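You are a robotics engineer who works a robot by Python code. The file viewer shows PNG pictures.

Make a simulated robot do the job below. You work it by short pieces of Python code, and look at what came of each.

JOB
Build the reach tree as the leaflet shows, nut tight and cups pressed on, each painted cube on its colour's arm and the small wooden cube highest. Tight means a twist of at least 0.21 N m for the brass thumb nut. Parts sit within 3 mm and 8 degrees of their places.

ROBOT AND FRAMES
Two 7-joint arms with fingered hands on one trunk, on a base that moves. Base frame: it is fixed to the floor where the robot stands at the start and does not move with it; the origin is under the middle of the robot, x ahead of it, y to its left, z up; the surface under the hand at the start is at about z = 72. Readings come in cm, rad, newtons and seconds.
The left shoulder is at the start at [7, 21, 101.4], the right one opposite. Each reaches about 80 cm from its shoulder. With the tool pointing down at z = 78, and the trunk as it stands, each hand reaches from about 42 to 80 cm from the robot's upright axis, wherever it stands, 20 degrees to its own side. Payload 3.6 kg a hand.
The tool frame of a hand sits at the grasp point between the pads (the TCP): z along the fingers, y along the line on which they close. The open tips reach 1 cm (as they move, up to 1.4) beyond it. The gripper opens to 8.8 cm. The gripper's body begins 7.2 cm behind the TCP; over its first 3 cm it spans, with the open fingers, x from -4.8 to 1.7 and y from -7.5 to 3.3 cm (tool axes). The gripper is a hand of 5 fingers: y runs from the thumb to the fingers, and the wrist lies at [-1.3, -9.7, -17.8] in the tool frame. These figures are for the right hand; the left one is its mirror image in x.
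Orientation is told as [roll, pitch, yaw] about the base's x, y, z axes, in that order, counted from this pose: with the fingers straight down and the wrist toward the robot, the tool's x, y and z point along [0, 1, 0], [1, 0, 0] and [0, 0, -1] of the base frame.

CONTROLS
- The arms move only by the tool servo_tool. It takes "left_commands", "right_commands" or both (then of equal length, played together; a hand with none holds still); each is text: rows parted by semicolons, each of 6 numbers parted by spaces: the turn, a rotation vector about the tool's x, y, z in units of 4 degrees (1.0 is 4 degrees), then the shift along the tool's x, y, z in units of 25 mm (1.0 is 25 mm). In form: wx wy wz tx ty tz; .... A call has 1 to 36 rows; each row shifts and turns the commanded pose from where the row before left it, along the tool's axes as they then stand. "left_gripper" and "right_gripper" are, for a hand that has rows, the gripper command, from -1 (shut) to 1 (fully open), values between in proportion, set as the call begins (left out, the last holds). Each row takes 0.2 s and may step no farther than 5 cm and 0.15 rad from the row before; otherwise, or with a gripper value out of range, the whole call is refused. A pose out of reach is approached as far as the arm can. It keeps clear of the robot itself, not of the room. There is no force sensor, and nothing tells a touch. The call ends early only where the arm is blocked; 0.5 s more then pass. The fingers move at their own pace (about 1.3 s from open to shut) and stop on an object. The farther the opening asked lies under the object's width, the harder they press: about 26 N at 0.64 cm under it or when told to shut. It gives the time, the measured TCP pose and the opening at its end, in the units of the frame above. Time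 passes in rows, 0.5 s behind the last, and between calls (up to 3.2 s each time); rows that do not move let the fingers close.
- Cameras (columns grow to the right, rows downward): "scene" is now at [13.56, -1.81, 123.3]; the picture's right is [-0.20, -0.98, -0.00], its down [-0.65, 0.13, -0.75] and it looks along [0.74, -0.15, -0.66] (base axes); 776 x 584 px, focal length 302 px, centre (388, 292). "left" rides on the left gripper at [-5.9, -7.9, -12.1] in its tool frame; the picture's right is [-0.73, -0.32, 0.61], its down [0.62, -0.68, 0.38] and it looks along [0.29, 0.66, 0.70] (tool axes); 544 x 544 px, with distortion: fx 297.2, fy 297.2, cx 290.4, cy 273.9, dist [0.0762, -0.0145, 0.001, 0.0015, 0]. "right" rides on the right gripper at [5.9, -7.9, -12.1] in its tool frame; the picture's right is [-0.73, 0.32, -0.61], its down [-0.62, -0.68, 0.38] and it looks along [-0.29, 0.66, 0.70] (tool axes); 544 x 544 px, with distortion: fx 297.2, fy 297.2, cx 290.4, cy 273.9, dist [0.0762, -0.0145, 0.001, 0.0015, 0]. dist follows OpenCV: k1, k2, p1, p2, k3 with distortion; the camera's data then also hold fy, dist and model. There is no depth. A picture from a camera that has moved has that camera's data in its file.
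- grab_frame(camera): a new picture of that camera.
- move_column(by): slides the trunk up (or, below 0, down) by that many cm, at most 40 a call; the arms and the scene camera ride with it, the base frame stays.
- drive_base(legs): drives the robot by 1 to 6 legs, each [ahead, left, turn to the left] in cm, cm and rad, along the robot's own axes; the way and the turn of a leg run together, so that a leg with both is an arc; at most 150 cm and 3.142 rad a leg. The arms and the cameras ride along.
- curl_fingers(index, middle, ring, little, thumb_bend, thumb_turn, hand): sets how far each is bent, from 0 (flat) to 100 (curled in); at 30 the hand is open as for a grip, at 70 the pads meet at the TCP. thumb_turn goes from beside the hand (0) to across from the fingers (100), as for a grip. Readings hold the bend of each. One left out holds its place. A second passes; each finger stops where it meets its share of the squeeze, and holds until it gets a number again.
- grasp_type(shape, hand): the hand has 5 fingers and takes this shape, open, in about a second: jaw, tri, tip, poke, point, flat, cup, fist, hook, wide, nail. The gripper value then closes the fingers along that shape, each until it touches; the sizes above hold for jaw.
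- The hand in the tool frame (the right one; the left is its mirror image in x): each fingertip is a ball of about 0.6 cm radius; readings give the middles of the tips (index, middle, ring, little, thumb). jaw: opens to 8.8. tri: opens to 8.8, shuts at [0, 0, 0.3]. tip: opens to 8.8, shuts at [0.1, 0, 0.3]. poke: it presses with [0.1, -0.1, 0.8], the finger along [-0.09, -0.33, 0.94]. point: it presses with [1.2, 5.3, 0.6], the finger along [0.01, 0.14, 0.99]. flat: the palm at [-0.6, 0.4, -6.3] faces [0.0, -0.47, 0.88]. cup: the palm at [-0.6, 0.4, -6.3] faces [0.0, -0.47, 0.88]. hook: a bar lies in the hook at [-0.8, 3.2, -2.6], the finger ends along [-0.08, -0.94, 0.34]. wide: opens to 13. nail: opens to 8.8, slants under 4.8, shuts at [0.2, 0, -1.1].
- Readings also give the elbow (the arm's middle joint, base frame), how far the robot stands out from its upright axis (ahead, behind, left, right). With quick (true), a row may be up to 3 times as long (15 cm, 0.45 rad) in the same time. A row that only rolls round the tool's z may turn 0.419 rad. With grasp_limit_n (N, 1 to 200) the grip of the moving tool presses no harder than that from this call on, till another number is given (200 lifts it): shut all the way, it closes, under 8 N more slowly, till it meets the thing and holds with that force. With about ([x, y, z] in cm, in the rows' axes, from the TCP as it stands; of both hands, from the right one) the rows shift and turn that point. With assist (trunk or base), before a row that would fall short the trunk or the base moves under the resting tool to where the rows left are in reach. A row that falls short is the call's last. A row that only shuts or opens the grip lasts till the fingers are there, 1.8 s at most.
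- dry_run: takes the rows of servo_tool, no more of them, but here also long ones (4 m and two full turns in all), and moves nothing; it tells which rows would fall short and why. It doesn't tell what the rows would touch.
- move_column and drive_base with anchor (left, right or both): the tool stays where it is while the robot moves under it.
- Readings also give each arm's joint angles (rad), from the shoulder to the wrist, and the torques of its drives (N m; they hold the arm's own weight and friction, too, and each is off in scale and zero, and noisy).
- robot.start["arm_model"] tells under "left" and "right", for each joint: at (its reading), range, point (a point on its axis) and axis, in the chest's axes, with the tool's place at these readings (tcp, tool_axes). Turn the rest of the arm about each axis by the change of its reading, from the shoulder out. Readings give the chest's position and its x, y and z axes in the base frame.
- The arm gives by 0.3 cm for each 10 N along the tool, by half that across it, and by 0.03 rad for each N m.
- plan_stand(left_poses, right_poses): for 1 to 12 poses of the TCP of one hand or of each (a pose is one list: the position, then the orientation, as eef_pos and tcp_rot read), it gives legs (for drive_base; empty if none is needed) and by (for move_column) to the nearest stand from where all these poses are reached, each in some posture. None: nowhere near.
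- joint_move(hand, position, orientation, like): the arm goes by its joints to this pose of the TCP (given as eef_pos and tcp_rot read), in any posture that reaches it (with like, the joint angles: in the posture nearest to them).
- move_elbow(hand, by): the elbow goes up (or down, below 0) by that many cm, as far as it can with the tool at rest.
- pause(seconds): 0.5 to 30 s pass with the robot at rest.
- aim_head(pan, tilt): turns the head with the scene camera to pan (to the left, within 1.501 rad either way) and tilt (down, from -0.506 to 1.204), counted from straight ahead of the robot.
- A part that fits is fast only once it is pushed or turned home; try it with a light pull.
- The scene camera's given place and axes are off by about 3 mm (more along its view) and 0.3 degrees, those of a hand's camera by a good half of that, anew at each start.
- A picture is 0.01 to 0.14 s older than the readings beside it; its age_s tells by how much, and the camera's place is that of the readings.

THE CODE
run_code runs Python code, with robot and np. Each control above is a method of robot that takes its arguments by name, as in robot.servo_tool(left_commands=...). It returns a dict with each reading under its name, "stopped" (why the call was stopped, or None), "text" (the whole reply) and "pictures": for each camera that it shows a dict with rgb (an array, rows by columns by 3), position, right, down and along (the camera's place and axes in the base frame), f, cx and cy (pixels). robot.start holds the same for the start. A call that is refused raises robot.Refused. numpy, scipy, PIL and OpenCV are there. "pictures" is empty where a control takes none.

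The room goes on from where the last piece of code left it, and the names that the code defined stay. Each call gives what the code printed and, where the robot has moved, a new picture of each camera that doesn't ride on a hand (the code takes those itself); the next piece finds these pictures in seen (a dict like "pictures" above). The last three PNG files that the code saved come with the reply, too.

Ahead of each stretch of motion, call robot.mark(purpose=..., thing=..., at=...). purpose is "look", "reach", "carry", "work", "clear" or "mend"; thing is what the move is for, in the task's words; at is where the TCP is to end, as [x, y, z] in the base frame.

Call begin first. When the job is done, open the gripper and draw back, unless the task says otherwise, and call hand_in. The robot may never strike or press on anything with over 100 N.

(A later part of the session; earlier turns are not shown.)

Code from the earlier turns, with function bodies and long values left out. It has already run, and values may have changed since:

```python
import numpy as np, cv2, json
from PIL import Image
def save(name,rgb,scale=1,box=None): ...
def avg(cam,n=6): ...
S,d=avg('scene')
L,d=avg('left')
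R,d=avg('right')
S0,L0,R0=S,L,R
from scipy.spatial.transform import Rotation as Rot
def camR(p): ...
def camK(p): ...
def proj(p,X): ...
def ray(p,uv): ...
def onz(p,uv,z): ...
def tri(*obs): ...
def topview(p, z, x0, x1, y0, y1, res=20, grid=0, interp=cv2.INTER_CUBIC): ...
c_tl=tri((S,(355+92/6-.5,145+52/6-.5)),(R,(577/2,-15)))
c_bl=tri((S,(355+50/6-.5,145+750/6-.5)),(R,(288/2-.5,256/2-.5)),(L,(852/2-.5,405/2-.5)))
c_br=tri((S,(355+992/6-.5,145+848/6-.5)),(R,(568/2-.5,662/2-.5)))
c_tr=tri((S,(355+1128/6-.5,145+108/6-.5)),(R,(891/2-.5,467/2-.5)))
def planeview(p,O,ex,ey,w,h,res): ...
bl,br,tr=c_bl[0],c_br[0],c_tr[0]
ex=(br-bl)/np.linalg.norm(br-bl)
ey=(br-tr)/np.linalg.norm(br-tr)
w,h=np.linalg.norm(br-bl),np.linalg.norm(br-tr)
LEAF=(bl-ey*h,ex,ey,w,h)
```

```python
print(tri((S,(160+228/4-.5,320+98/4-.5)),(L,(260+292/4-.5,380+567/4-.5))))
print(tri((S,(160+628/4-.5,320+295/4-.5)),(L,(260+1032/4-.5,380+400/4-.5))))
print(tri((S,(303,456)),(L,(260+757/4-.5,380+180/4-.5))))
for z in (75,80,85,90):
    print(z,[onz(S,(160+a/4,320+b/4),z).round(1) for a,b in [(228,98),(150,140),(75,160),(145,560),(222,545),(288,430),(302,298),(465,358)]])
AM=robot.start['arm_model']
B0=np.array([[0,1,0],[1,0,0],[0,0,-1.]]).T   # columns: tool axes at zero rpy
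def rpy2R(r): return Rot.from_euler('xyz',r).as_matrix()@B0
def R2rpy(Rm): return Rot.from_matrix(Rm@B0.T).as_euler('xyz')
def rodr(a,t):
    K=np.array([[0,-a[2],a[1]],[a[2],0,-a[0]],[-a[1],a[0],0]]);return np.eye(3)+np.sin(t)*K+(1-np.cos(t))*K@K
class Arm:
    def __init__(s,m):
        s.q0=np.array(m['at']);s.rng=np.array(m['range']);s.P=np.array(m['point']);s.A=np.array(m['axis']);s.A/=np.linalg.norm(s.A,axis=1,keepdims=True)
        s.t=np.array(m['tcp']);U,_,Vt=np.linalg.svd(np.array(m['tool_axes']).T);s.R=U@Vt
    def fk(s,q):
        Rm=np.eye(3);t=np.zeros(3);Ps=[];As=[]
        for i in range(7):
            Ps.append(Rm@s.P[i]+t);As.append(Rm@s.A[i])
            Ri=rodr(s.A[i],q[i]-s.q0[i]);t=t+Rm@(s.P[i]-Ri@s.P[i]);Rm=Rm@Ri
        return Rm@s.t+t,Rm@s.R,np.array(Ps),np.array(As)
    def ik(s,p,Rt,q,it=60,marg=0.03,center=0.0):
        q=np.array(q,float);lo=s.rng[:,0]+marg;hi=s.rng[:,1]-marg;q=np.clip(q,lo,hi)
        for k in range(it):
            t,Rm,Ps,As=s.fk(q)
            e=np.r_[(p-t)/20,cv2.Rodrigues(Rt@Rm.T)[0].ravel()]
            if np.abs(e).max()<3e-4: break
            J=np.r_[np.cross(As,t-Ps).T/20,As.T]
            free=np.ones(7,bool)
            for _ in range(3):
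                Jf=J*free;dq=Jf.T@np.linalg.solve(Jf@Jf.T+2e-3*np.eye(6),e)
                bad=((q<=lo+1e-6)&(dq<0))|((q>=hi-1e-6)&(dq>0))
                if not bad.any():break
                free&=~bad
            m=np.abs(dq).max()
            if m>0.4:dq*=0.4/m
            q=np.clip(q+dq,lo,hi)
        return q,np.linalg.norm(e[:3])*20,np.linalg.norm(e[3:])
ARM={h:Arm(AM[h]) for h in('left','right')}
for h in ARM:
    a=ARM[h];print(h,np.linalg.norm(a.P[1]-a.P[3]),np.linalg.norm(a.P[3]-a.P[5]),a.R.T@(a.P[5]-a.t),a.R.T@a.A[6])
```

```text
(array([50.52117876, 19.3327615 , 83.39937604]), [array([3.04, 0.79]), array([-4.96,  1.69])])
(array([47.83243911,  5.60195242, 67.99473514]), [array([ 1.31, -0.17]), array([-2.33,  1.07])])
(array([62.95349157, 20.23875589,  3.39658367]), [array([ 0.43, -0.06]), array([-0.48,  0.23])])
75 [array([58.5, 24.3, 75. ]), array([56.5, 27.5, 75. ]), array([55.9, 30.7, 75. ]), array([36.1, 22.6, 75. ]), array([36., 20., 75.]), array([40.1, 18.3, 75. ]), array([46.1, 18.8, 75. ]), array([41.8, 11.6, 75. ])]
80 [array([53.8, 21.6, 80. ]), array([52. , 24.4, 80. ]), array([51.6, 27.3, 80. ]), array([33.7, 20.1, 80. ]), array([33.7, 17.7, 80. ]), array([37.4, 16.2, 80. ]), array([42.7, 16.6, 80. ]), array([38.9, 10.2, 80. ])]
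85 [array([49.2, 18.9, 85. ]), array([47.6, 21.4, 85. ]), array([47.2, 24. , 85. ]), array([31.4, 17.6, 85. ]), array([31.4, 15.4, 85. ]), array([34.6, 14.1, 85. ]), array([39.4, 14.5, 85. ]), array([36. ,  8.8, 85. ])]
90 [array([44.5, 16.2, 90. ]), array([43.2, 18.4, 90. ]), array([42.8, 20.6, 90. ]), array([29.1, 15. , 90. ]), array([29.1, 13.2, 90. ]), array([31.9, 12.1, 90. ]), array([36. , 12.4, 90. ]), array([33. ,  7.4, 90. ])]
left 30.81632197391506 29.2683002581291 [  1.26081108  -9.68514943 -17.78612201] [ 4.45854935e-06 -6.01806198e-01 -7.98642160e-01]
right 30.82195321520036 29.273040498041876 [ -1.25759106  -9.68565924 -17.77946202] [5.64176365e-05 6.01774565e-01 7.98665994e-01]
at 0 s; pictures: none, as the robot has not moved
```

```python
def Rz(a): c,s=np.cos(a),np.sin(a); return np.array([[c,-s,0],[s,c,0],[0,0,1.]])
d2r=np.pi/180
def toolR(hand,yaw,tilt=0,pitch=0):
    # yaw: azimuth of tool y (deg); tilt: index side up (deg); pitch: wrist lowered toward -y (deg)
    sg=1 if hand=='right' else -1
    return Rz(yaw*d2r)@Rot.from_euler('y',-pitch*d2r).as_matrix()@Rot.from_euler('x',sg*tilt*d2r).as_matrix()@B0
print(toolR('right',0,30).round(2))
# analytic-ish reach test through swivel sampling
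def seeds(hand):
    a=ARM[hand];rs=np.random.RandomState(0)
    return [a.q0]+[a.rng[:,0]+(a.rng[:,1]-a.rng[:,0])*rs.rand(7) for _ in range(5)]
def wrist_test(hand,p,Rt,base,zs):
    # returns best margin (deg) of wrist bend over elbow swivels, or None
    bx,by,bh=base;Rb=Rz(bh*d2r);c=np.array([bx,by,zs])
    pl=Rb.T@(p-c);Rl=Rb.T@Rt;sg=1 if hand=='right' else -1
    W=pl+Rl@np.array([-1.26*sg,-9.69,-17.78]);ax=Rl@np.array([0,.602,.799])
    Sh=np.array([6.74,-21*sg,0]);d=np.linalg.norm(W-Sh)
    if d>58.5 or d<21: return None
    n=(W-Sh)/d;a=(30.8**2-29.3**2+d*d)/(2*d);r=np.sqrt(30.8**2-a*a)
    e1=np.cross(n,[0,0,1.]);e1/=np.linalg.norm(e1)+1e-9;e2=np.cross(n,e1)
    t=np.linspace(0,2*np.pi,48,endpoint=False)
    E=Sh+a*n+r*(np.cos(t)[:,None]*e1+np.sin(t)[:,None]*e2)
    ok=((-sg*E[:,1]>20)|(E[:,0]>22))&(E[:,2]+zs>93)&(E[:,2]<18)
    if np.hypot(W[0],W[1])<22: return None
    if not ok.any(): return None
    f=(W-E)/29.3;b=np.degrees(np.arccos(np.clip(f@ax,-1,1)))
    m=81-b[ok].min()
    return m if m>8 else None
def yawrange(hand,p,tilt,base,zs):
    ys=np.arange(-180,180,10);ok=[y for y in ys if all(wrist_test(hand,np.array(q,float),toolR(hand,y,tilt),base,zs) is not None for q in p)]
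    if not ok: return '-'
    segs=[];s=ok[0];pr=s
    for y in ok[1:]:
        if y-pr>10: segs.append((s,pr));s=y
        pr=y
    segs.append((s,pr));return ' '.join(f'{a}..{b}' for a,b in segs)
PT=dict(s1=(68.2,-14.3),s2=(63.4,-11.8),s3=(52.3,-21.8),s4=(49.8,-40.3),s5=(58,-44),blue=(42.8,-37.9),orange=(63.2,-28.4),purple=(57.4,-22.8),white=(52.2,-15.8),green=(57.3,-32.5))
for base in [(26,0,0),(26,0,-20),(30,-5,-10),(28,-10,0)]:
  for zs in (112,122):
    print('base',base,'zs',zs)
    for h in('right','left'):
        print('  ',h,'post',yawrange(h,[(92.3,7.2,98),(92.3,7.2,76)],30,base,zs),'|',' | '.join(k+' '+yawrange(h,[v+(73.5,),v+(80,)],30,base,zs) for k,v in PT.items()))
```

```text
[[ 0.    1.    0.  ]
 [ 0.87  0.    0.5 ]
 [ 0.5   0.   -0.87]]
base (26, 0, 0) zs 112
   right post -50..10 | s1 -150..100 | s2 -160..120 | s3 -180..-110 -10..170 | s4 -180..-110 -80..170 | s5 -180..50 150..170 | blue -180..-150 -60..170 | orange -180..100 160..170 | purple -180..-70 -30..170 | white -180..-120 10..170 | green -180..170
   left post -20..80 | s1 -90..80 | s2 -110..80 | s3 -120..-20 30..30 | s4 -60..-10 | s5 - | blue -90..-10 | orange -70..40 | purple -110..40 | white -140..-30 | green -80..20
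base (26, 0, 0) zs 122
   right post - | s1 -150..90 | s2 -160..120 | s3 -180..-110 -60..170 | s4 -180..170 | s5 -180..50 150..170 | blue -180..170 | orange -180..90 160..170 | purple -180..170 | white -180..-120 -30..170 | green -180..170
   left post 10..60 | s1 -70..70 | s2 -90..80 | s3 -100..-20 30..30 | s4 - | s5 - | blue - | orange -50..20 | purple -80..40 | white -120..-30 | green -50..0
base (26, 0, -20) zs 112
   right post - | s1 -140..80 | s2 -140..90 | s3 -180..-110 -60..170 | s4 -180..80 140..170 | s5 -180..50 170..170 | blue -180..-110 -60..170 | orange -170..70 | purple -180..100 | white -180..-120 -30..170 | green -180..80 170..170
   left post -50..110 | s1 -120..100 | s2 -140..110 | s3 -150..-20 30..50 | s4 -90..20 | s5 -60..0 | blue -110..0 | orange -100..60 | purple -130..70 | white -160..-30 60..80 | green -100..40
base (26, 0, -20) zs 122
   right post - | s1 -130..60 | s2 -130..80 | s3 -180..-110 -60..170 | s4 -180..80 130..170 | s5 -180..30 | blue -180..170 | orange -160..60 | purple -180..100 | white -180..-120 -30..170 | green -180..70 170..170
   left post -20..90 | s1 -100..90 | s2 -130..110 | s3 -130..-20 30..60 | s4 -60..0 | s5 - | blue -90..-10 | orange -80..40 | purple -110..60 | white -150..-30 60..80 | green -80..30
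base (30, -5, -10) zs 112
   right post - | s1 -140..110 | s2 -140..-90 -30..120 | s3 -180..-140 10..170 | s4 -180..-120 -50..170 | s5 -180..80 130..170 | blue -180..-150 -40..170 | orange -180..120 170..170 | purple -180..-120 -20..170 | white -180..-140 20..170 | green -180..-80 -40..170
   left post -50..110 | s1 -120..100 | s2 -140..10 60..120 | s3 -160..-50 | s4 -100..10 | s5 -70..20 | blue -120..-40 | orange -110..50 | purple -140..-20 | white -170..-50 | green -120..30
base (30, -5, -10) zs 122
   right post - | s1 -140..100 | s2 -140..-90 -30..120 | s3 -180..-140 -30..170 | s4 -180..170 | s5 -180..80 130..170 | blue -180..-130 -100..170 | orange -180..110 160..170 | purple -180..-120 -40..170 | white -180..-140 0..170 | green -180..170
   left post -30..100 | s1 -110..100 | s2 -140..10 60..120 | s3 -150..-50 | s4 -80..-10 | s5 -40..-20 | blue -100..-40 | orange -90..50 | purple -130..-20 50..50 | white -170..-50 | green -90..30
base (28, -10, 0) zs 112
   right post - | s1 -130..110 | s2 -140..-70 -30..130 | s3 -180..-130 20..170 | s4 -180..-130 -30..170 | s5 -180..170 | blue -180..-150 -20..170 | orange -180..170 | purple -180..-110 0..170 | white -180..-130 20..170 | green -180..-80 -20..170
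   left post -20..110 | s1 -110..110 | s2 -130..30 60..120 | s3 -150..-40 | s4 -110..10 | s5 -70..20 | blue -130..-60 | orange -110..60 | purple -130..-20 | white -160..-30 | green -110..30
base (28, -10, 0) zs 122
   right post - | s1 -130..100 | s2 -130..-70 -30..120 | s3 -180..-130 -10..170 | s4 -180..170 | s5 -180..170 | blue -180..-150 -70..170 | orange -180..170 | purple -180..-110 -30..170 | white -180..-130 10..170 | green -180..170
   left post 0..90 | s1 -90..100 | s2 -120..30 60..120 | s3 -140..-40 | s4 -80..0 | s5 -40..-10 | blue -100..-60 | orange -80..60 | purple -120..-20 60..60 | white -160..-30 | green -90..30
at 0 s; pictures: none, as the robot has not moved
```

```python
s4=lambda a,b:(160+a/4-.5,320+b/4-.5); l4=lambda a,b:(260+a/4-.5,380+b/4-.5)
print(tri((S,s4(152,140)),(L,l4(290,570))))
print(tri((S,s4(76,162)),(L,l4(205,635))))
print(tri((S,s4(228,98)),(L,l4(290,570))))
save('a.png',np.clip(S['rgb'].astype(float)*1.8,0,255).astype(np.uint8),6,(165,330,300,475))
save('b.png',np.clip(L['rgb'].astype(float)*1.8,0,255).astype(np.uint8),8,(290,500,390,544))
save('c.png',np.clip(S['rgb'].astype(float)*1.8,0,255).astype(np.uint8),2.5,(330,480,776,584))
```

```text
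(array([50.69845551, 22.27188679, 80.78571818]), [array([9.65, 1.89]), array([-13.83,   5.98])])
(array([50.43475548, 25.46184184, 80.38849946]), [array([9.14, 2.14]), array([-12.79,   5.19])])
(array([50.48654428, 19.33744679, 83.45407566]), [array([2.84, 0.75]), array([-4.66,  1.57])])
at 0 s; pictures: a.png, b.png, c.png
```

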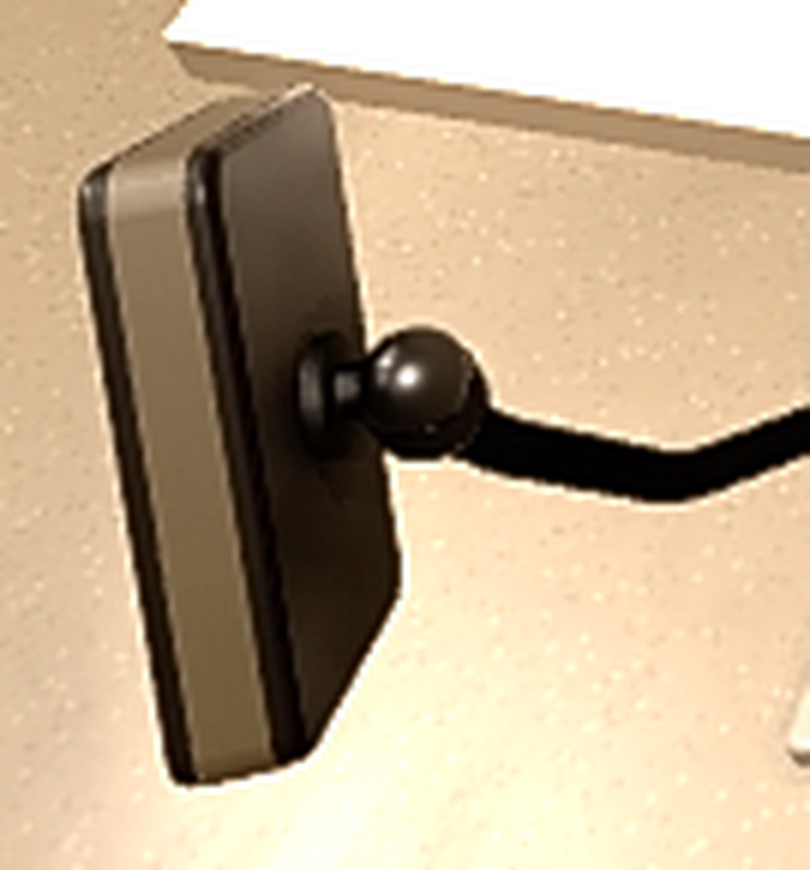

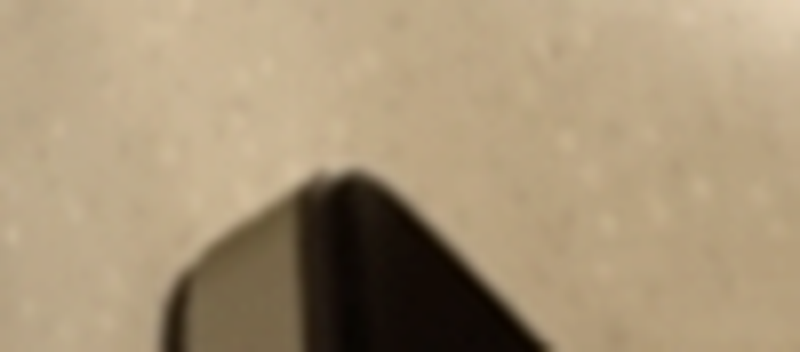

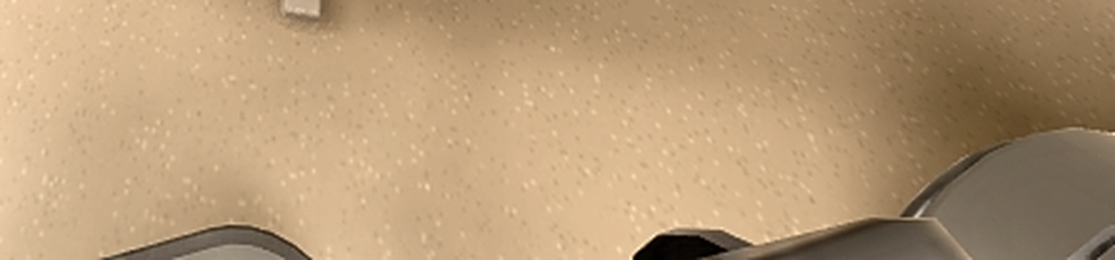

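```python
from scipy.optimize import least_squares
s6=lambda a,b:(165+a/6-.5,330+b/6-.5)
pts=np.array([s6(212,140),s6(326,84),s6(404,585),s6(310,762)])
pts2=np.array([s6(78,175),s6(172,788)])
for tr_ in range(6):
    rs=np.random.RandomState(tr_)
    def model(x):
        Rm=Rot.from_rotvec(x[:3]).as_matrix();B=x[3:6];w,h,t=x[6:9]
        A=B-w*Rm[:,0];C=B+h*Rm[:,1];D=A+h*Rm[:,1]
        return np.array([A,B,C,D,A+t*Rm[:,2],D+t*Rm[:,2]])
    f=lambda x:np.r_[(proj(S,model(x))-np.r_[pts,pts2]).ravel(),(model(x)[1][2]-83.4)]
    r=least_squares(f,np.r_[rs.randn(3),50,19,83,10,15,2]);print(round(r.cost,2),r.x[6:].round(1),model(r.x).round(1).tolist())
```

```text
1.55 [-9.6 14.3 -2.7] [[43.6, 18.3, 89.6], [50.8, 19.5, 83.4], [41.5, 19.4, 72.6], [34.3, 18.2, 78.8], [43.4, 21.1, 89.8], [34.1, 20.9, 79.0]]
1.55 [ 9.6 14.3  2.7] [[43.6, 18.3, 89.6], [50.8, 19.5, 83.4], [41.5, 19.4, 72.6], [34.3, 18.2, 78.8], [43.4, 21.1, 89.8], [34.1, 20.9, 79.0]]
65.89 [  5.1 -17.6   3.2] [[51.2, 23.8, 79.7], [52.1, 20.4, 83.4], [35.5, 14.8, 82.3], [34.6, 18.3, 78.6], [50.3, 26.0, 82.0], [33.7, 20.4, 80.9]]
1.55 [  9.6 -14.3  -2.7] [[43.6, 18.3, 89.6], [50.8, 19.5, 83.4], [41.5, 19.4, 72.6], [34.3, 18.2, 78.8], [43.4, 21.1, 89.8], [34.1, 20.9, 79.0]]
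65.89 [ 5.1 17.6 -3.2] [[51.2, 23.8, 79.7], [52.1, 20.4, 83.4], [35.5, 14.8, 82.3], [34.6, 18.3, 78.6], [50.3, 26.0, 82.0], [33.7, 20.4, 80.9]]
65.89 [ 5.1 17.6 -3.2] [[51.2, 23.8, 79.7], [52.1, 20.4, 83.4], [35.5, 14.8, 82.3], [34.6, 18.3, 78.6], [50.3, 26.0, 82.0], [33.7, 20.4, 80.9]]
at 0 s; pictures: none, as the robot has not moved
```

```python
robot.mark(purpose='reach',thing='the parts in the tray and the stand (drive up to the table)',at=[76,-28,111])
r=robot.move_column(by=10);print(r['stopped'],r['chest position'])
r=robot.drive_base(legs=[[28,0.5,0.07]]);print(r['text'])
```

```text
None [0.26, -0.19, 111.36]
clock: 4.4
left_eef_pos: [84.06, 10.83, 111.38]
left_tcp_rot: [0.002, 0.004, 0.068]
left_opening: 8.78
left_shape: jaw
left_bend: [30.0, 30.0, 30.0, 30.0, 30.0, 97.0]
left_fingertips: [[-0.38, 4.87, 0.22], [0.9, 5.0, 0.32], [2.22, 5.02, -0.01], [3.66, 4.8, -1.62], [0.01, -5.06, 0.09]]
left_joint angles: [2.073, 0.459, -1.67, 1.602, 1.436, -1.414, 1.159]
left_joint torques: [14.53, 0.06, 5.47, -2.2, -0.36, 0.13, 0.03]
left_elbow: [57.92, 35.61, 124.85]
right_eef_pos: [76.09, -28.81, 111.06]
right_tcp_rot: [0.002, 0.004, 0.068]
right_opening: 8.78
right_shape: jaw
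right_bend: [30.0, 30.0, 30.0, 30.0, 30.0, 97.0]
right_fingertips: [[0.48, 4.84, 0.2], [-0.91, 4.95, 0.24], [-2.21, 5.0, 0.07], [-3.55, 4.82, -1.59], [0.04, -5.0, 0.09]]
right_joint angles: [2.461, 1.339, -1.955, 2.023, -1.583, 1.415, -2.468]
right_joint torques: [7.36, -6.88, 5.88, -2.24, -0.26, -0.29, -0.01]
right_elbow: [45.15, -47.71, 118.34]
trunk travel left (down, up): [-64.9, 29.1]
robot x, y, heading: [28.09, 1.39, 0.066]
stands out: [63.1, 26.7, 38.4, 57.3]
chest position: [28.24, 1.31, 111.41]
chest axes: [[0.9977, 0.0672, -0.0035], [-0.0672, 0.9977, 0.001], [0.0036, -0.0008, 1.0]]
head pan, tilt: [-0.201, 0.719]
at 4 s; pictures: scene
```

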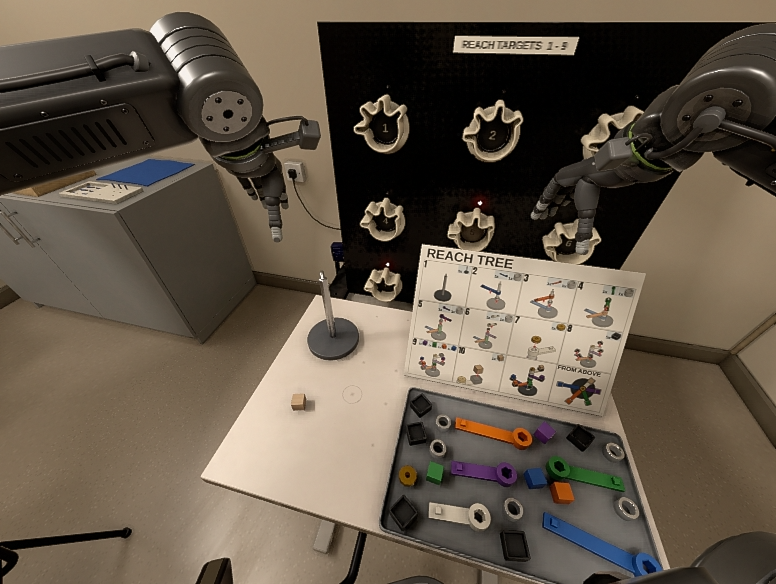

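```python
ST=r
def grab(cam,n=1):
    ps=[robot.grab_frame(camera=cam)['pictures'][cam] for _ in range(n)]
    p=dict(ps[-1])
    if n>1: p['rgb']=np.mean([q['rgb'].astype(float) for q in ps],0).round().astype(np.uint8)
    return p
S1=grab('scene',6);L1=grab('left',6);R1=grab('right',6)
for p in(S1,L1,R1):print({k:v for k,v in p.items() if k in('position','along')})
save('a.png',L1['rgb'],2);save('b.png',R1['rgb'],2);save('c.png',S1['rgb'],5,(400,235,655,420))
```

```text
{'position': array([ 41.58,   0.56, 133.21]), 'along': array([ 0.743 , -0.0999, -0.6618])}
{'position': array([ 76.37,   4.21, 123.61]), 'along': array([ 0.6326,  0.3352, -0.6981])}
{'position': array([ 67.85, -23.52, 123.32]), 'along': array([ 0.6725, -0.2439, -0.6987])}
at 4 s; pictures: a.png, b.png, c.png
```

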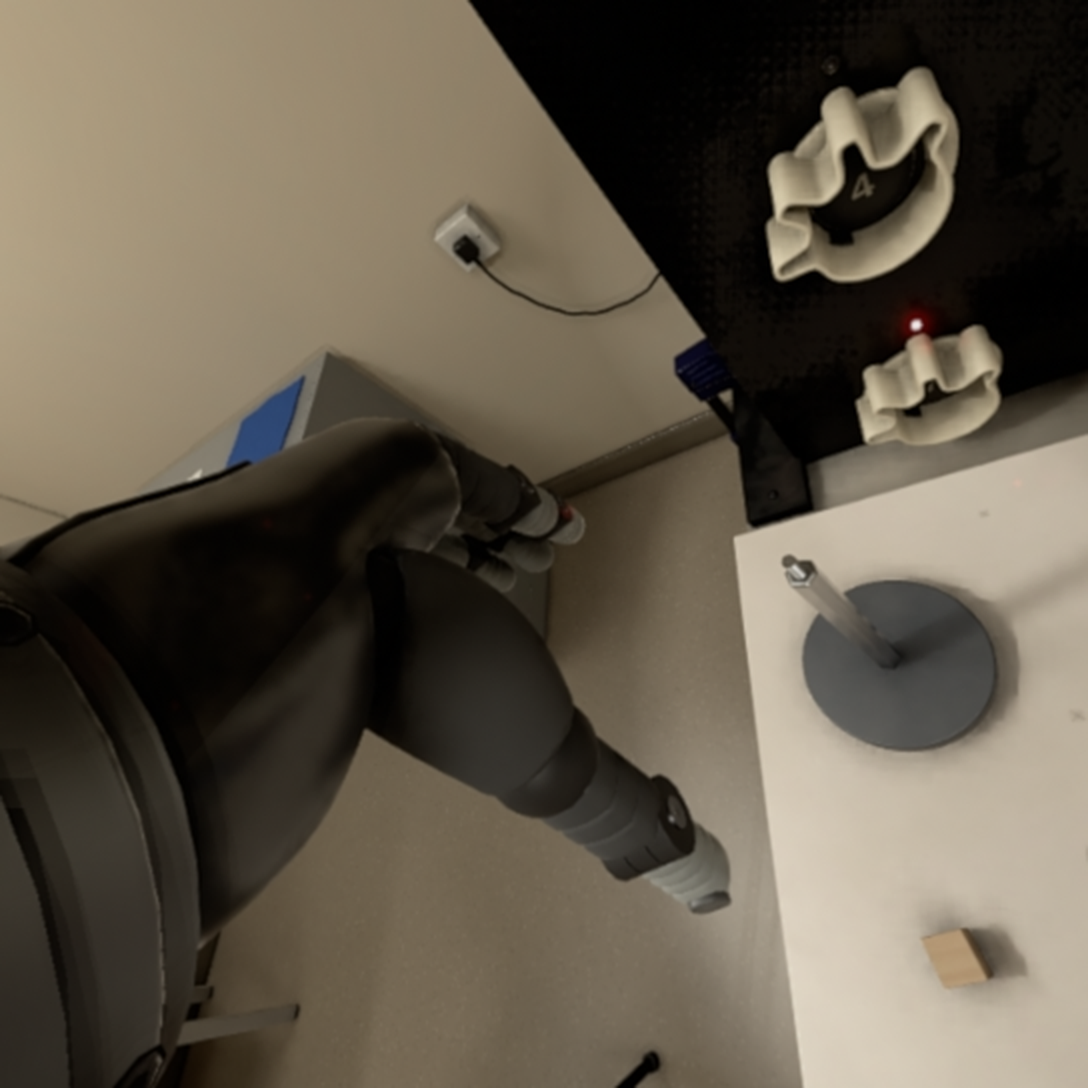

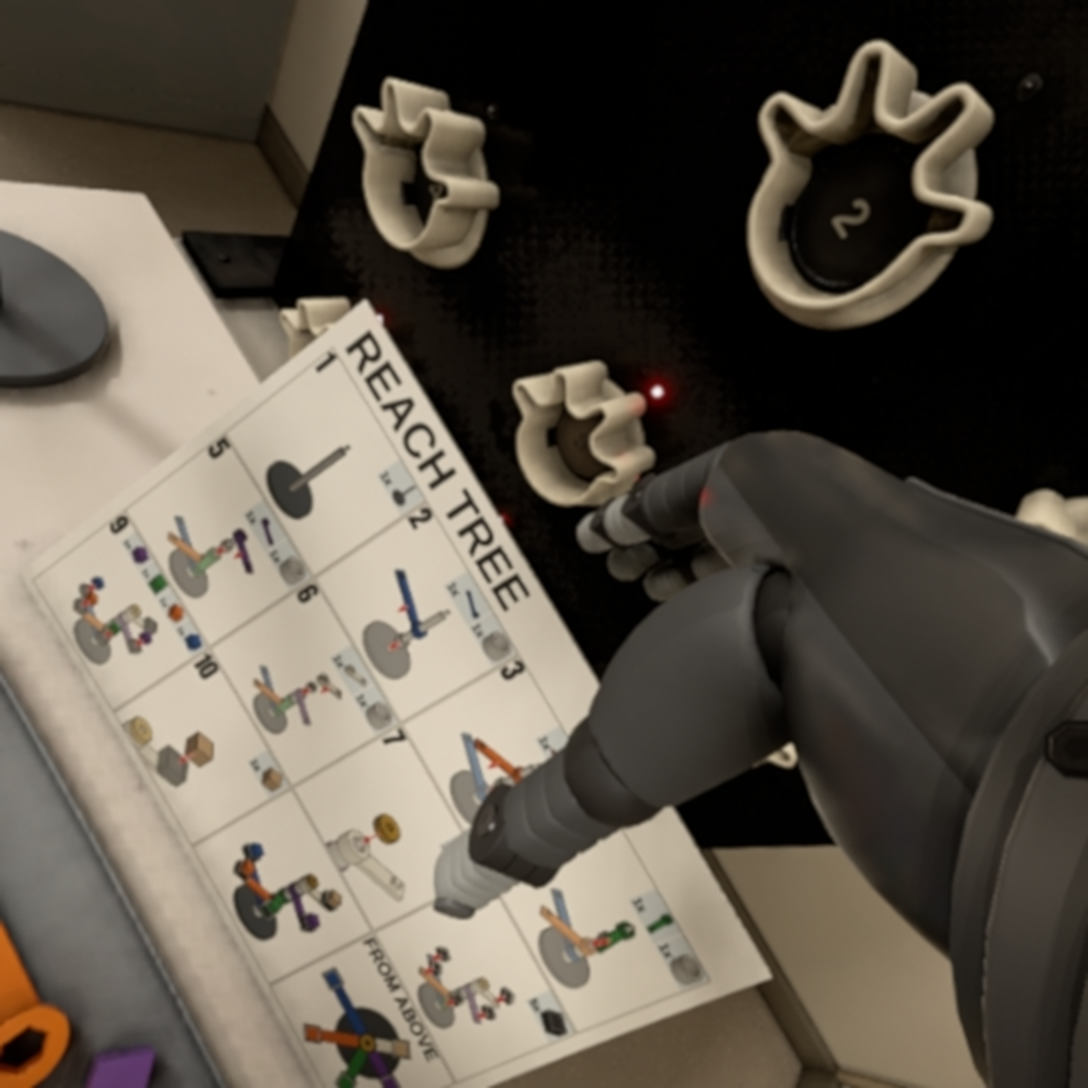

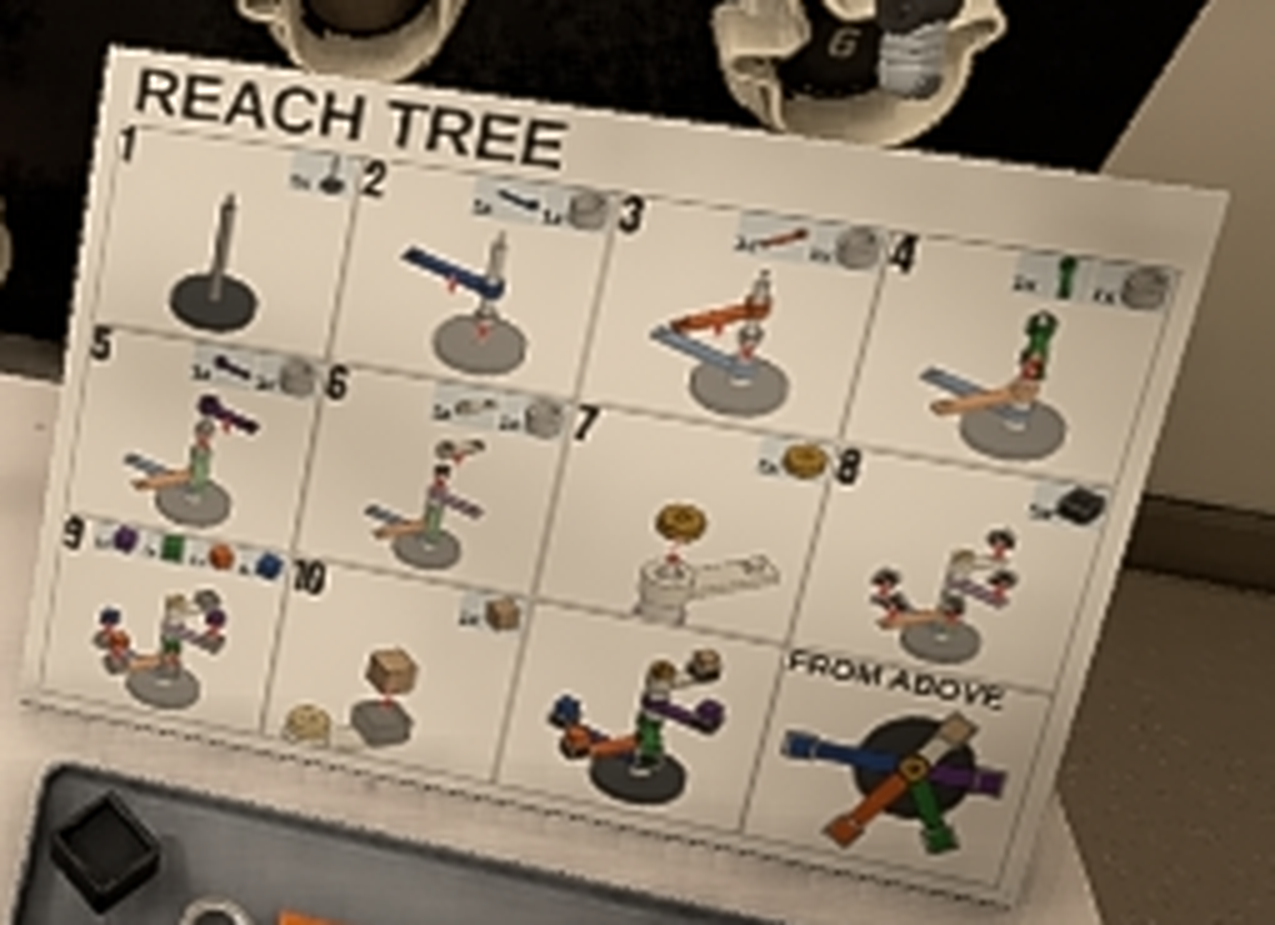

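```python
def zoom(p,c,h,sc,name=None,gain=1,ret=False):
    x0,y0=int(round(c[0]-h)),int(round(c[1]-h))
    M=np.array([[sc,0,(-x0+.5)*sc-.5],[0,sc,(-y0+.5)*sc-.5]],float)
    im=cv2.warpAffine(p['rgb'],M,(int(2*h*sc),int(2*h*sc)),flags=cv2.INTER_CUBIC)
    if gain!=1: im=(255*np.clip(im/255.*gain,0,1)).astype(np.uint8)
    if name: Image.fromarray(im).save(name)
    return im,M
print(zoom(L1,(420,305),40,14,'a.png')[1])
print(zoom(S1,(330,315),50,10,'b.png')[1])
print('tip',tri((S1,(321.7,272.5)),(L1,(394.3,280.3))))
print('tip',tri((L0,(237,152)),(L1,(394.3,280.3))))
print('base',tri((L0,(622/2-.5,441/2-.5)),(L1,(445,330))))
print('corner',tri((L0,(547/2-.5,393/2-.5)),(L1,(734/2-.5,537/2-.5)),(R1,(143/2-.5,195/2-.5))))
save('c.png',np.hstack([topview(L1,73.3,82,102,-3,17,28,2),topview(L0,73.3,82,102,-3,17,28,2)]))
```

```text
[[   14.      0.  -5313.5]
 [    0.     14.  -3703.5]]
[[   10.      0.  -2795.5]
 [    0.     10.  -2645.5]]
tip (array([92.83596706,  7.32428286, 94.62914499]), [array([ 1.29, -0.15]), array([-2.07,  1.59])])
tip (array([93.2657589 ,  7.10690709, 93.92212939]), [array([-0.1 ,  0.13]), array([ 0.17, -0.15])])
base (array([92.72729813,  7.0876711 , 74.51842855]), [array([-0.1 ,  0.12]), array([ 0.17, -0.13])])
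corner (array([111.62815942,  12.26419305,  71.90190747]), [array([-0.22,  0.57]), array([ 0.69, -0.49]), array([ 0.05, -0.45])])
at 4 s; pictures: a.png, b.png, c.png
```

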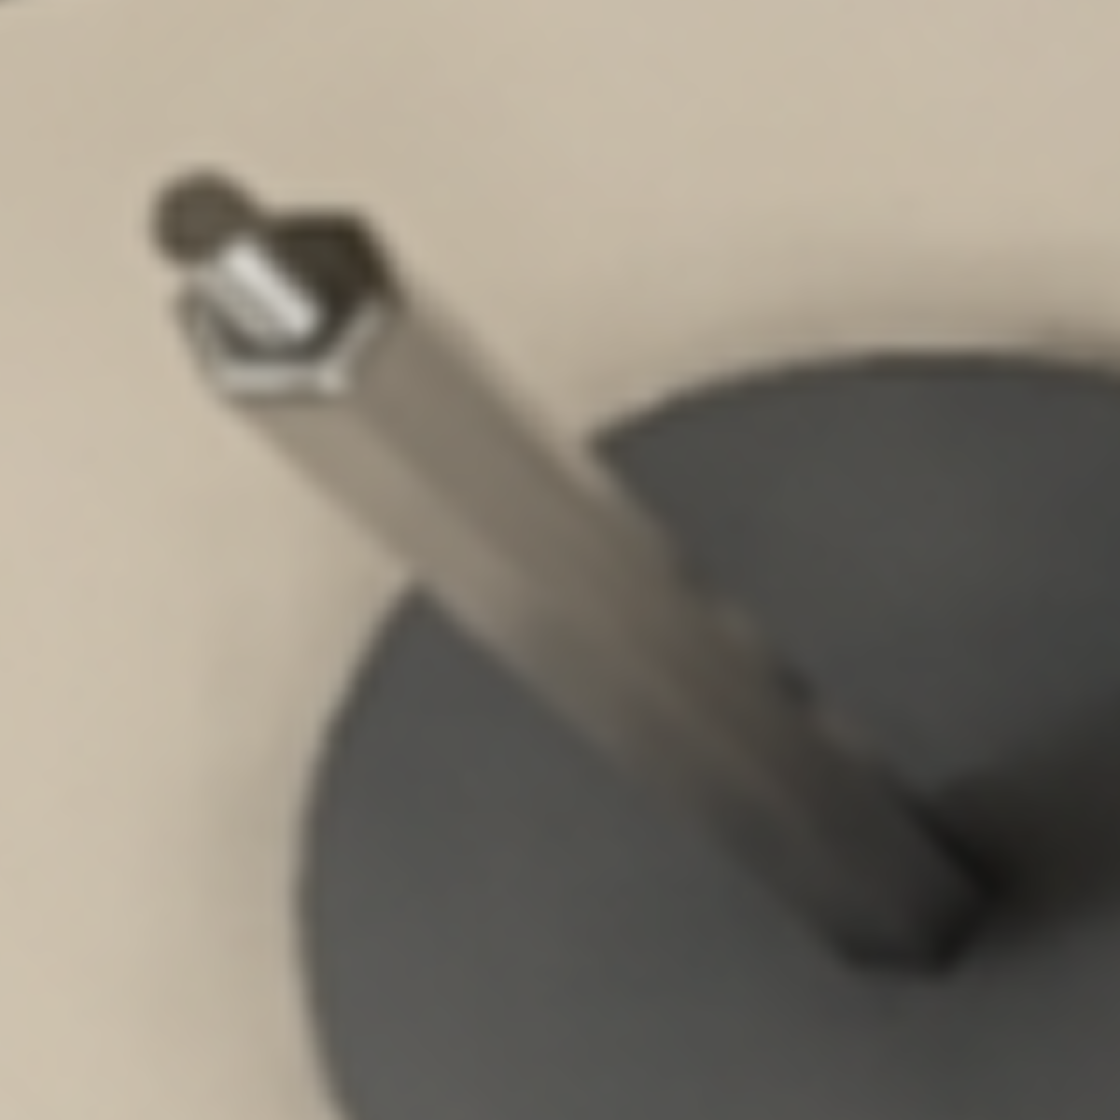

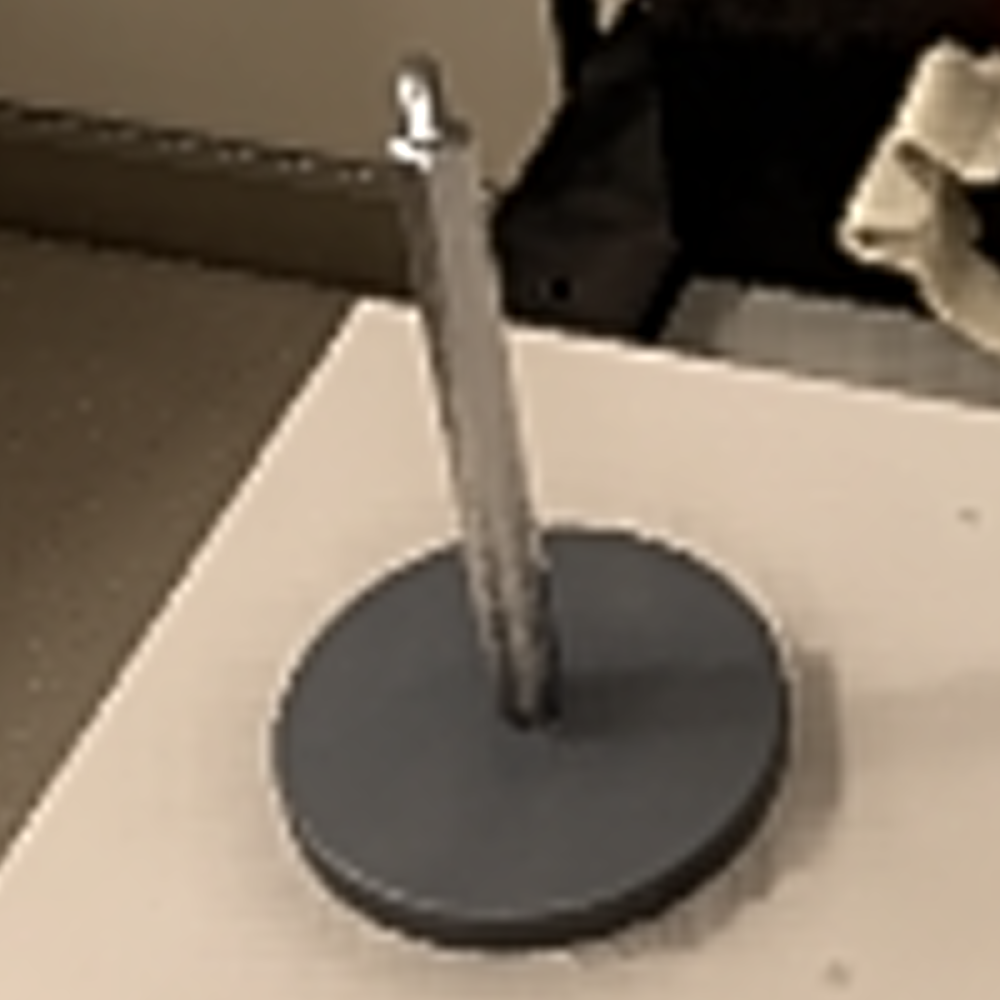

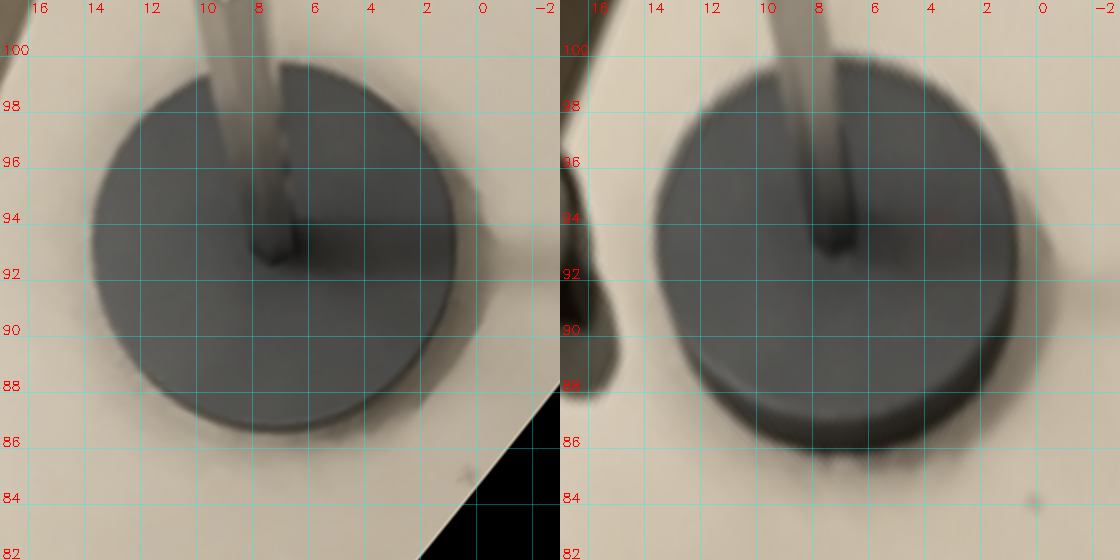

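```python
from scipy.ndimage import map_coordinates, gaussian_filter
def samp(p,uv):
    if 'sm' not in p: p['sm']=gaussian_filter(p['rgb'].astype(np.float32),(0.5,0.5,0))
    sh=uv.shape[:-1];u=uv.reshape(-1,2)
    return np.stack([map_coordinates(p['sm'][...,c],[u[:,1],u[:,0]],order=1,mode='nearest') for c in range(3)],-1).reshape(sh+(3,))
def circ(c,r,a0=0,a1=360,n=40,Rm=np.eye(3)):
    t=np.radians(np.linspace(a0,a1,n,endpoint=(a1-a0)<359.9))
    P=np.stack([r*np.cos(t),r*np.sin(t),0*t],1);T=np.stack([-np.sin(t),np.cos(t),0*t],1)
    return np.asarray(c)+P@Rm.T,T@Rm.T
def seg(a,b,n=8,e=0.15):
    a=np.asarray(a,float);b=np.asarray(b,float);s=np.linspace(e,1-e,n)[:,None]
    return a+(b-a)*s,np.tile((b-a)/np.linalg.norm(b-a),(n,1))
def cat(l): return np.vstack([a for a,b in l]),np.vstack([b for a,b in l])
def poly(V,n=6,e=0.2,which=None): 
    return cat([seg(V[i],V[(i+1)%len(V)],n,e) for i in (range(len(V)) if which is None else which)])
def hexv(c,af,ang,Rm=np.eye(3)):  # ang: azimuth of a corner
    t=np.radians(ang+60*np.arange(6));r=af/np.sqrt(3)
    return np.asarray(c)+np.stack([r*np.cos(t),r*np.sin(t),0*t],1)@Rm.T
def findedges(p,P,T,w,thr=4,mask=None):
    uv=proj(p,P);d=proj(p,P+0.01*T)-uv;d/=np.linalg.norm(d,axis=1,keepdims=True)+1e-12
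    nrm=np.stack([-d[:,1],d[:,0]],1);s=np.arange(-w-.5,w+.51,0.25)
    I=sum(samp(p,uv[:,None]+s[None,:,None]*nrm[:,None]+k*d[:,None]) for k in(-.7,0,.7))/3
    g=np.linalg.norm(I[:,4:]-I[:,:-4],axis=2);sc=s[2:-2]
    loc=np.zeros_like(g,bool);loc[:,1:-1]=(g[:,1:-1]>=g[:,:-2])&(g[:,1:-1]>=g[:,2:])
    k=np.argmax(g*loc*np.exp(-.5*(sc/w)**2),1);i=np.arange(len(k));ok=loc[i,k]&(g[i,k]>thr)
    k=np.clip(k,1,len(sc)-2)
    # centroid refine
    off=np.zeros(len(k))
    for j in i:
        lo,hi=max(k[j]-3,0),min(k[j]+4,len(sc));ww=np.maximum(g[j,lo:hi]-0.75*g[j,k[j]],0);off[j]=(ww*sc[lo:hi]).sum()/(ww.sum()+1e-9)
    H,W=p['rgb'].shape[:2];ok&=(uv[:,0]>2)&(uv[:,0]<W-3)&(uv[:,1]>2)&(uv[:,1]<H-3)
    m=p.get('mask') if mask is None else mask
    if m is not None: ok&=~m[np.clip(uv[:,1].round().astype(int),0,H-1),np.clip(uv[:,0].round().astype(int),0,W-1)]
    return uv+off[:,None]*nrm,nrm,ok
def efit(pics,model,x0,free=None,ws=(4,2.5,1.5,1.5),prior=None,thr=4,camf=None):
    x=np.array(x0,float);free=np.arange(len(x)) if free is None else np.array(free)
    cf=camf or (lambda x,p:p)
    for w in ws:
        E=[findedges(cf(x,p),*model(x,p),w,thr) for p in pics]
        def f(y):
            xx=x.copy();xx[free]=y
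            r=[(((proj(cf(xx,p),model(xx,p)[0])-e[0])*e[1]).sum(1))[e[2]] for p,e in zip(pics,E)]
            if prior is not None: r.append(prior(xx))
            return np.concatenate(r)
        r=least_squares(f,x[free],loss='cauchy',f_scale=max(0.3,w/4),diff_step=None,x_scale='jac');x[free]=r.x
    res=f(x[free]);sd=1.48*np.median(np.abs(res))
    try: se=np.sqrt(np.diag(np.linalg.pinv(r.jac.T@r.jac)))*sd
    except: se=None
    efit.E=E
    return x,dict(n=len(res),sd=round(sd,2),se=np.round(se,3))
def overlay(p,P,h=None,size=600,c=None,gain=1,E=None):
    uv=proj(p,P)
    if c is None: c=(uv.max(0)+uv.min(0))/2
    if h is None: h=int(np.ptp(uv,axis=0).max()/2+10)
    im,M=zoom(p,c,h,size/(2*h),gain=gain);im=cv2.resize(im,(size,size))
    for u in uv: cv2.circle(im,tuple(np.round((M@np.r_[u,1])*8).astype(int)),10,(255,0,0),-1,cv2.LINE_AA,3)
    if E is not None:
        for u in E[0][E[2]]: cv2.circle(im,tuple(np.round((M@np.r_[u,1])*8).astype(int)),8,(0,255,0),-1,cv2.LINE_AA,3)
    return im
def azim(p,c): d=p['position']-np.asarray(c);return np.degrees(np.arctan2(d[1],d[0]))
z14=lambda a,b:((a+5313.5)/14,(b+3703.5)/14)
V=np.array([onz(L1,z14(*q),92.1) for q in [(172,297),(222,400),(343,397),(403,303),(357,213)]]);print(V.round(2))
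def m_stand(x,p):
    cx,cy,zb,rb,zh,af,ang,zt,rt=x;a=azim(p,(cx,cy,0))
    return cat([circ((cx,cy,zb),rb,a-150,a+150,60),poly(hexv((cx,cy,zh),af,ang),4,.25),circ((cx,cy,zt),rt,a+80,a+280,14)])
x,i=efit([L1,L0],m_stand,[93.25,7.2,73.5,6.5,92.1,1.5,10,93.9,0.4],ws=(2,1.5,1.5));print(x.round(2),i)
save('a.png',np.hstack([overlay(p,m_stand(x,p)[0][60:],h=20) for p in (L1,L0)]))
save('b.png',np.hstack([overlay(p,m_stand(x,p)[0]) for p in (L1,L0)]))
```

```text
[[93.89  7.87 92.1 ]
 [92.88  7.99 92.1 ]
 [92.35  7.22 92.1 ]
 [92.75  6.44 92.1 ]
 [93.63  6.33 92.1 ]]
[93.3   7.16 73.47  6.49 92.13  1.58 -8.55 93.86  0.38] {'n': 193, 'sd': np.float64(0.32), 'se': array([0.017, 0.008, 0.025, 0.009, 0.026, 0.027, 4.356, 0.025, 0.014])}
at 4 s; pictures: a.png, b.png
```

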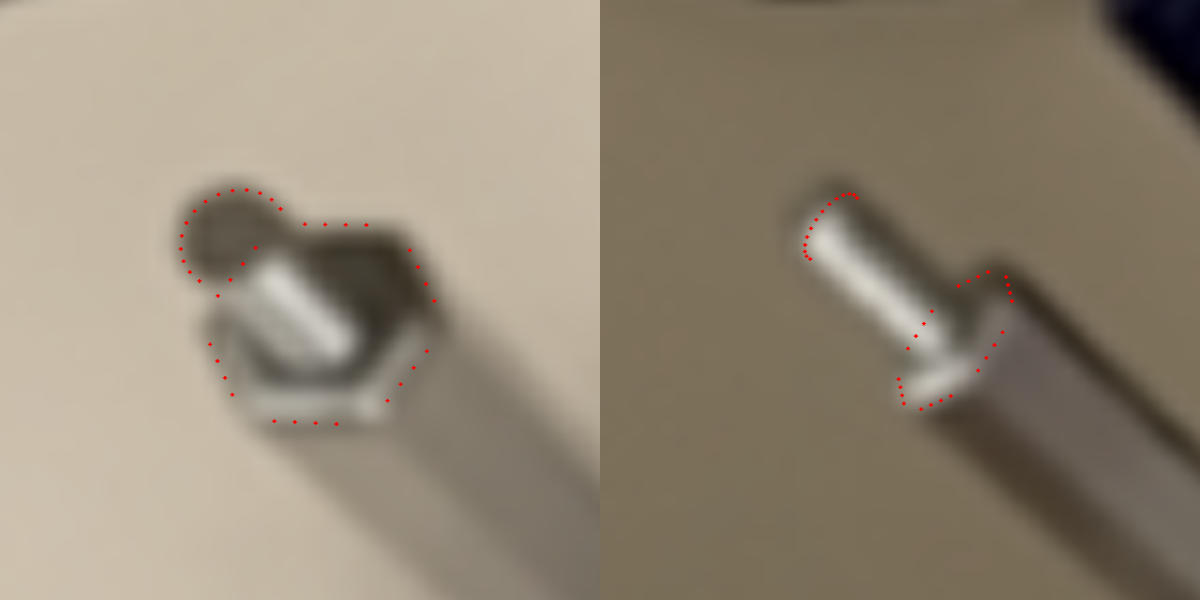

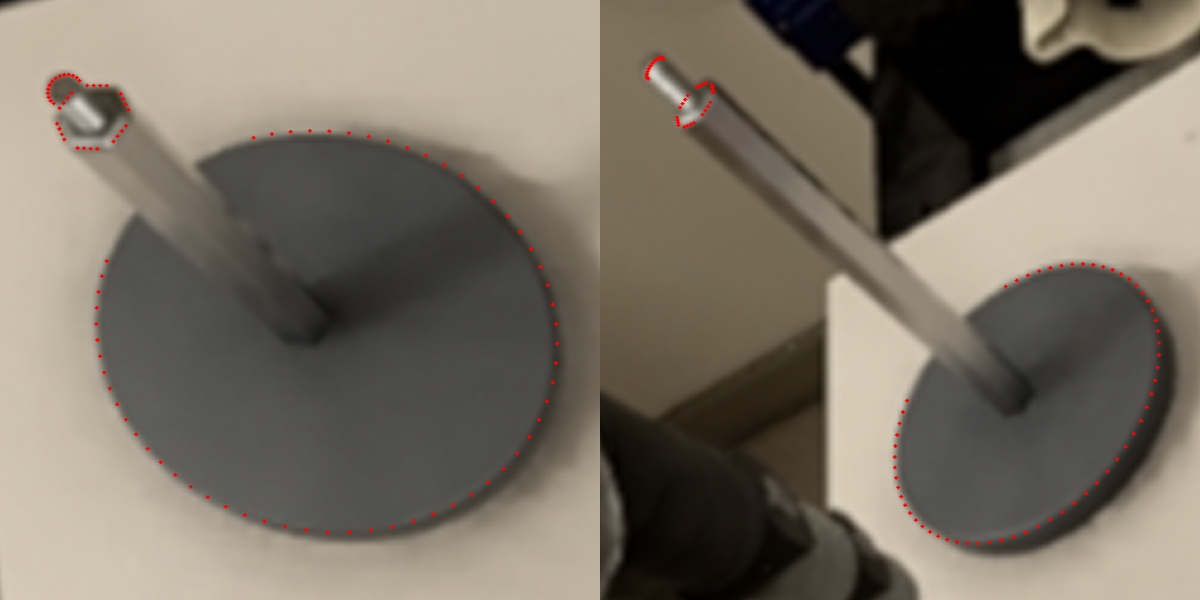

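```python
zoom(R0,(135,265),85,7,'a.png',gain=1.2);zoom(R0,(165,385),85,7,'b.png',gain=1.2);zoom(R0,(60,215),85,7,'c.png',gain=1.4)
```

```text
at 4 s; pictures: a.png, b.png, c.png
```

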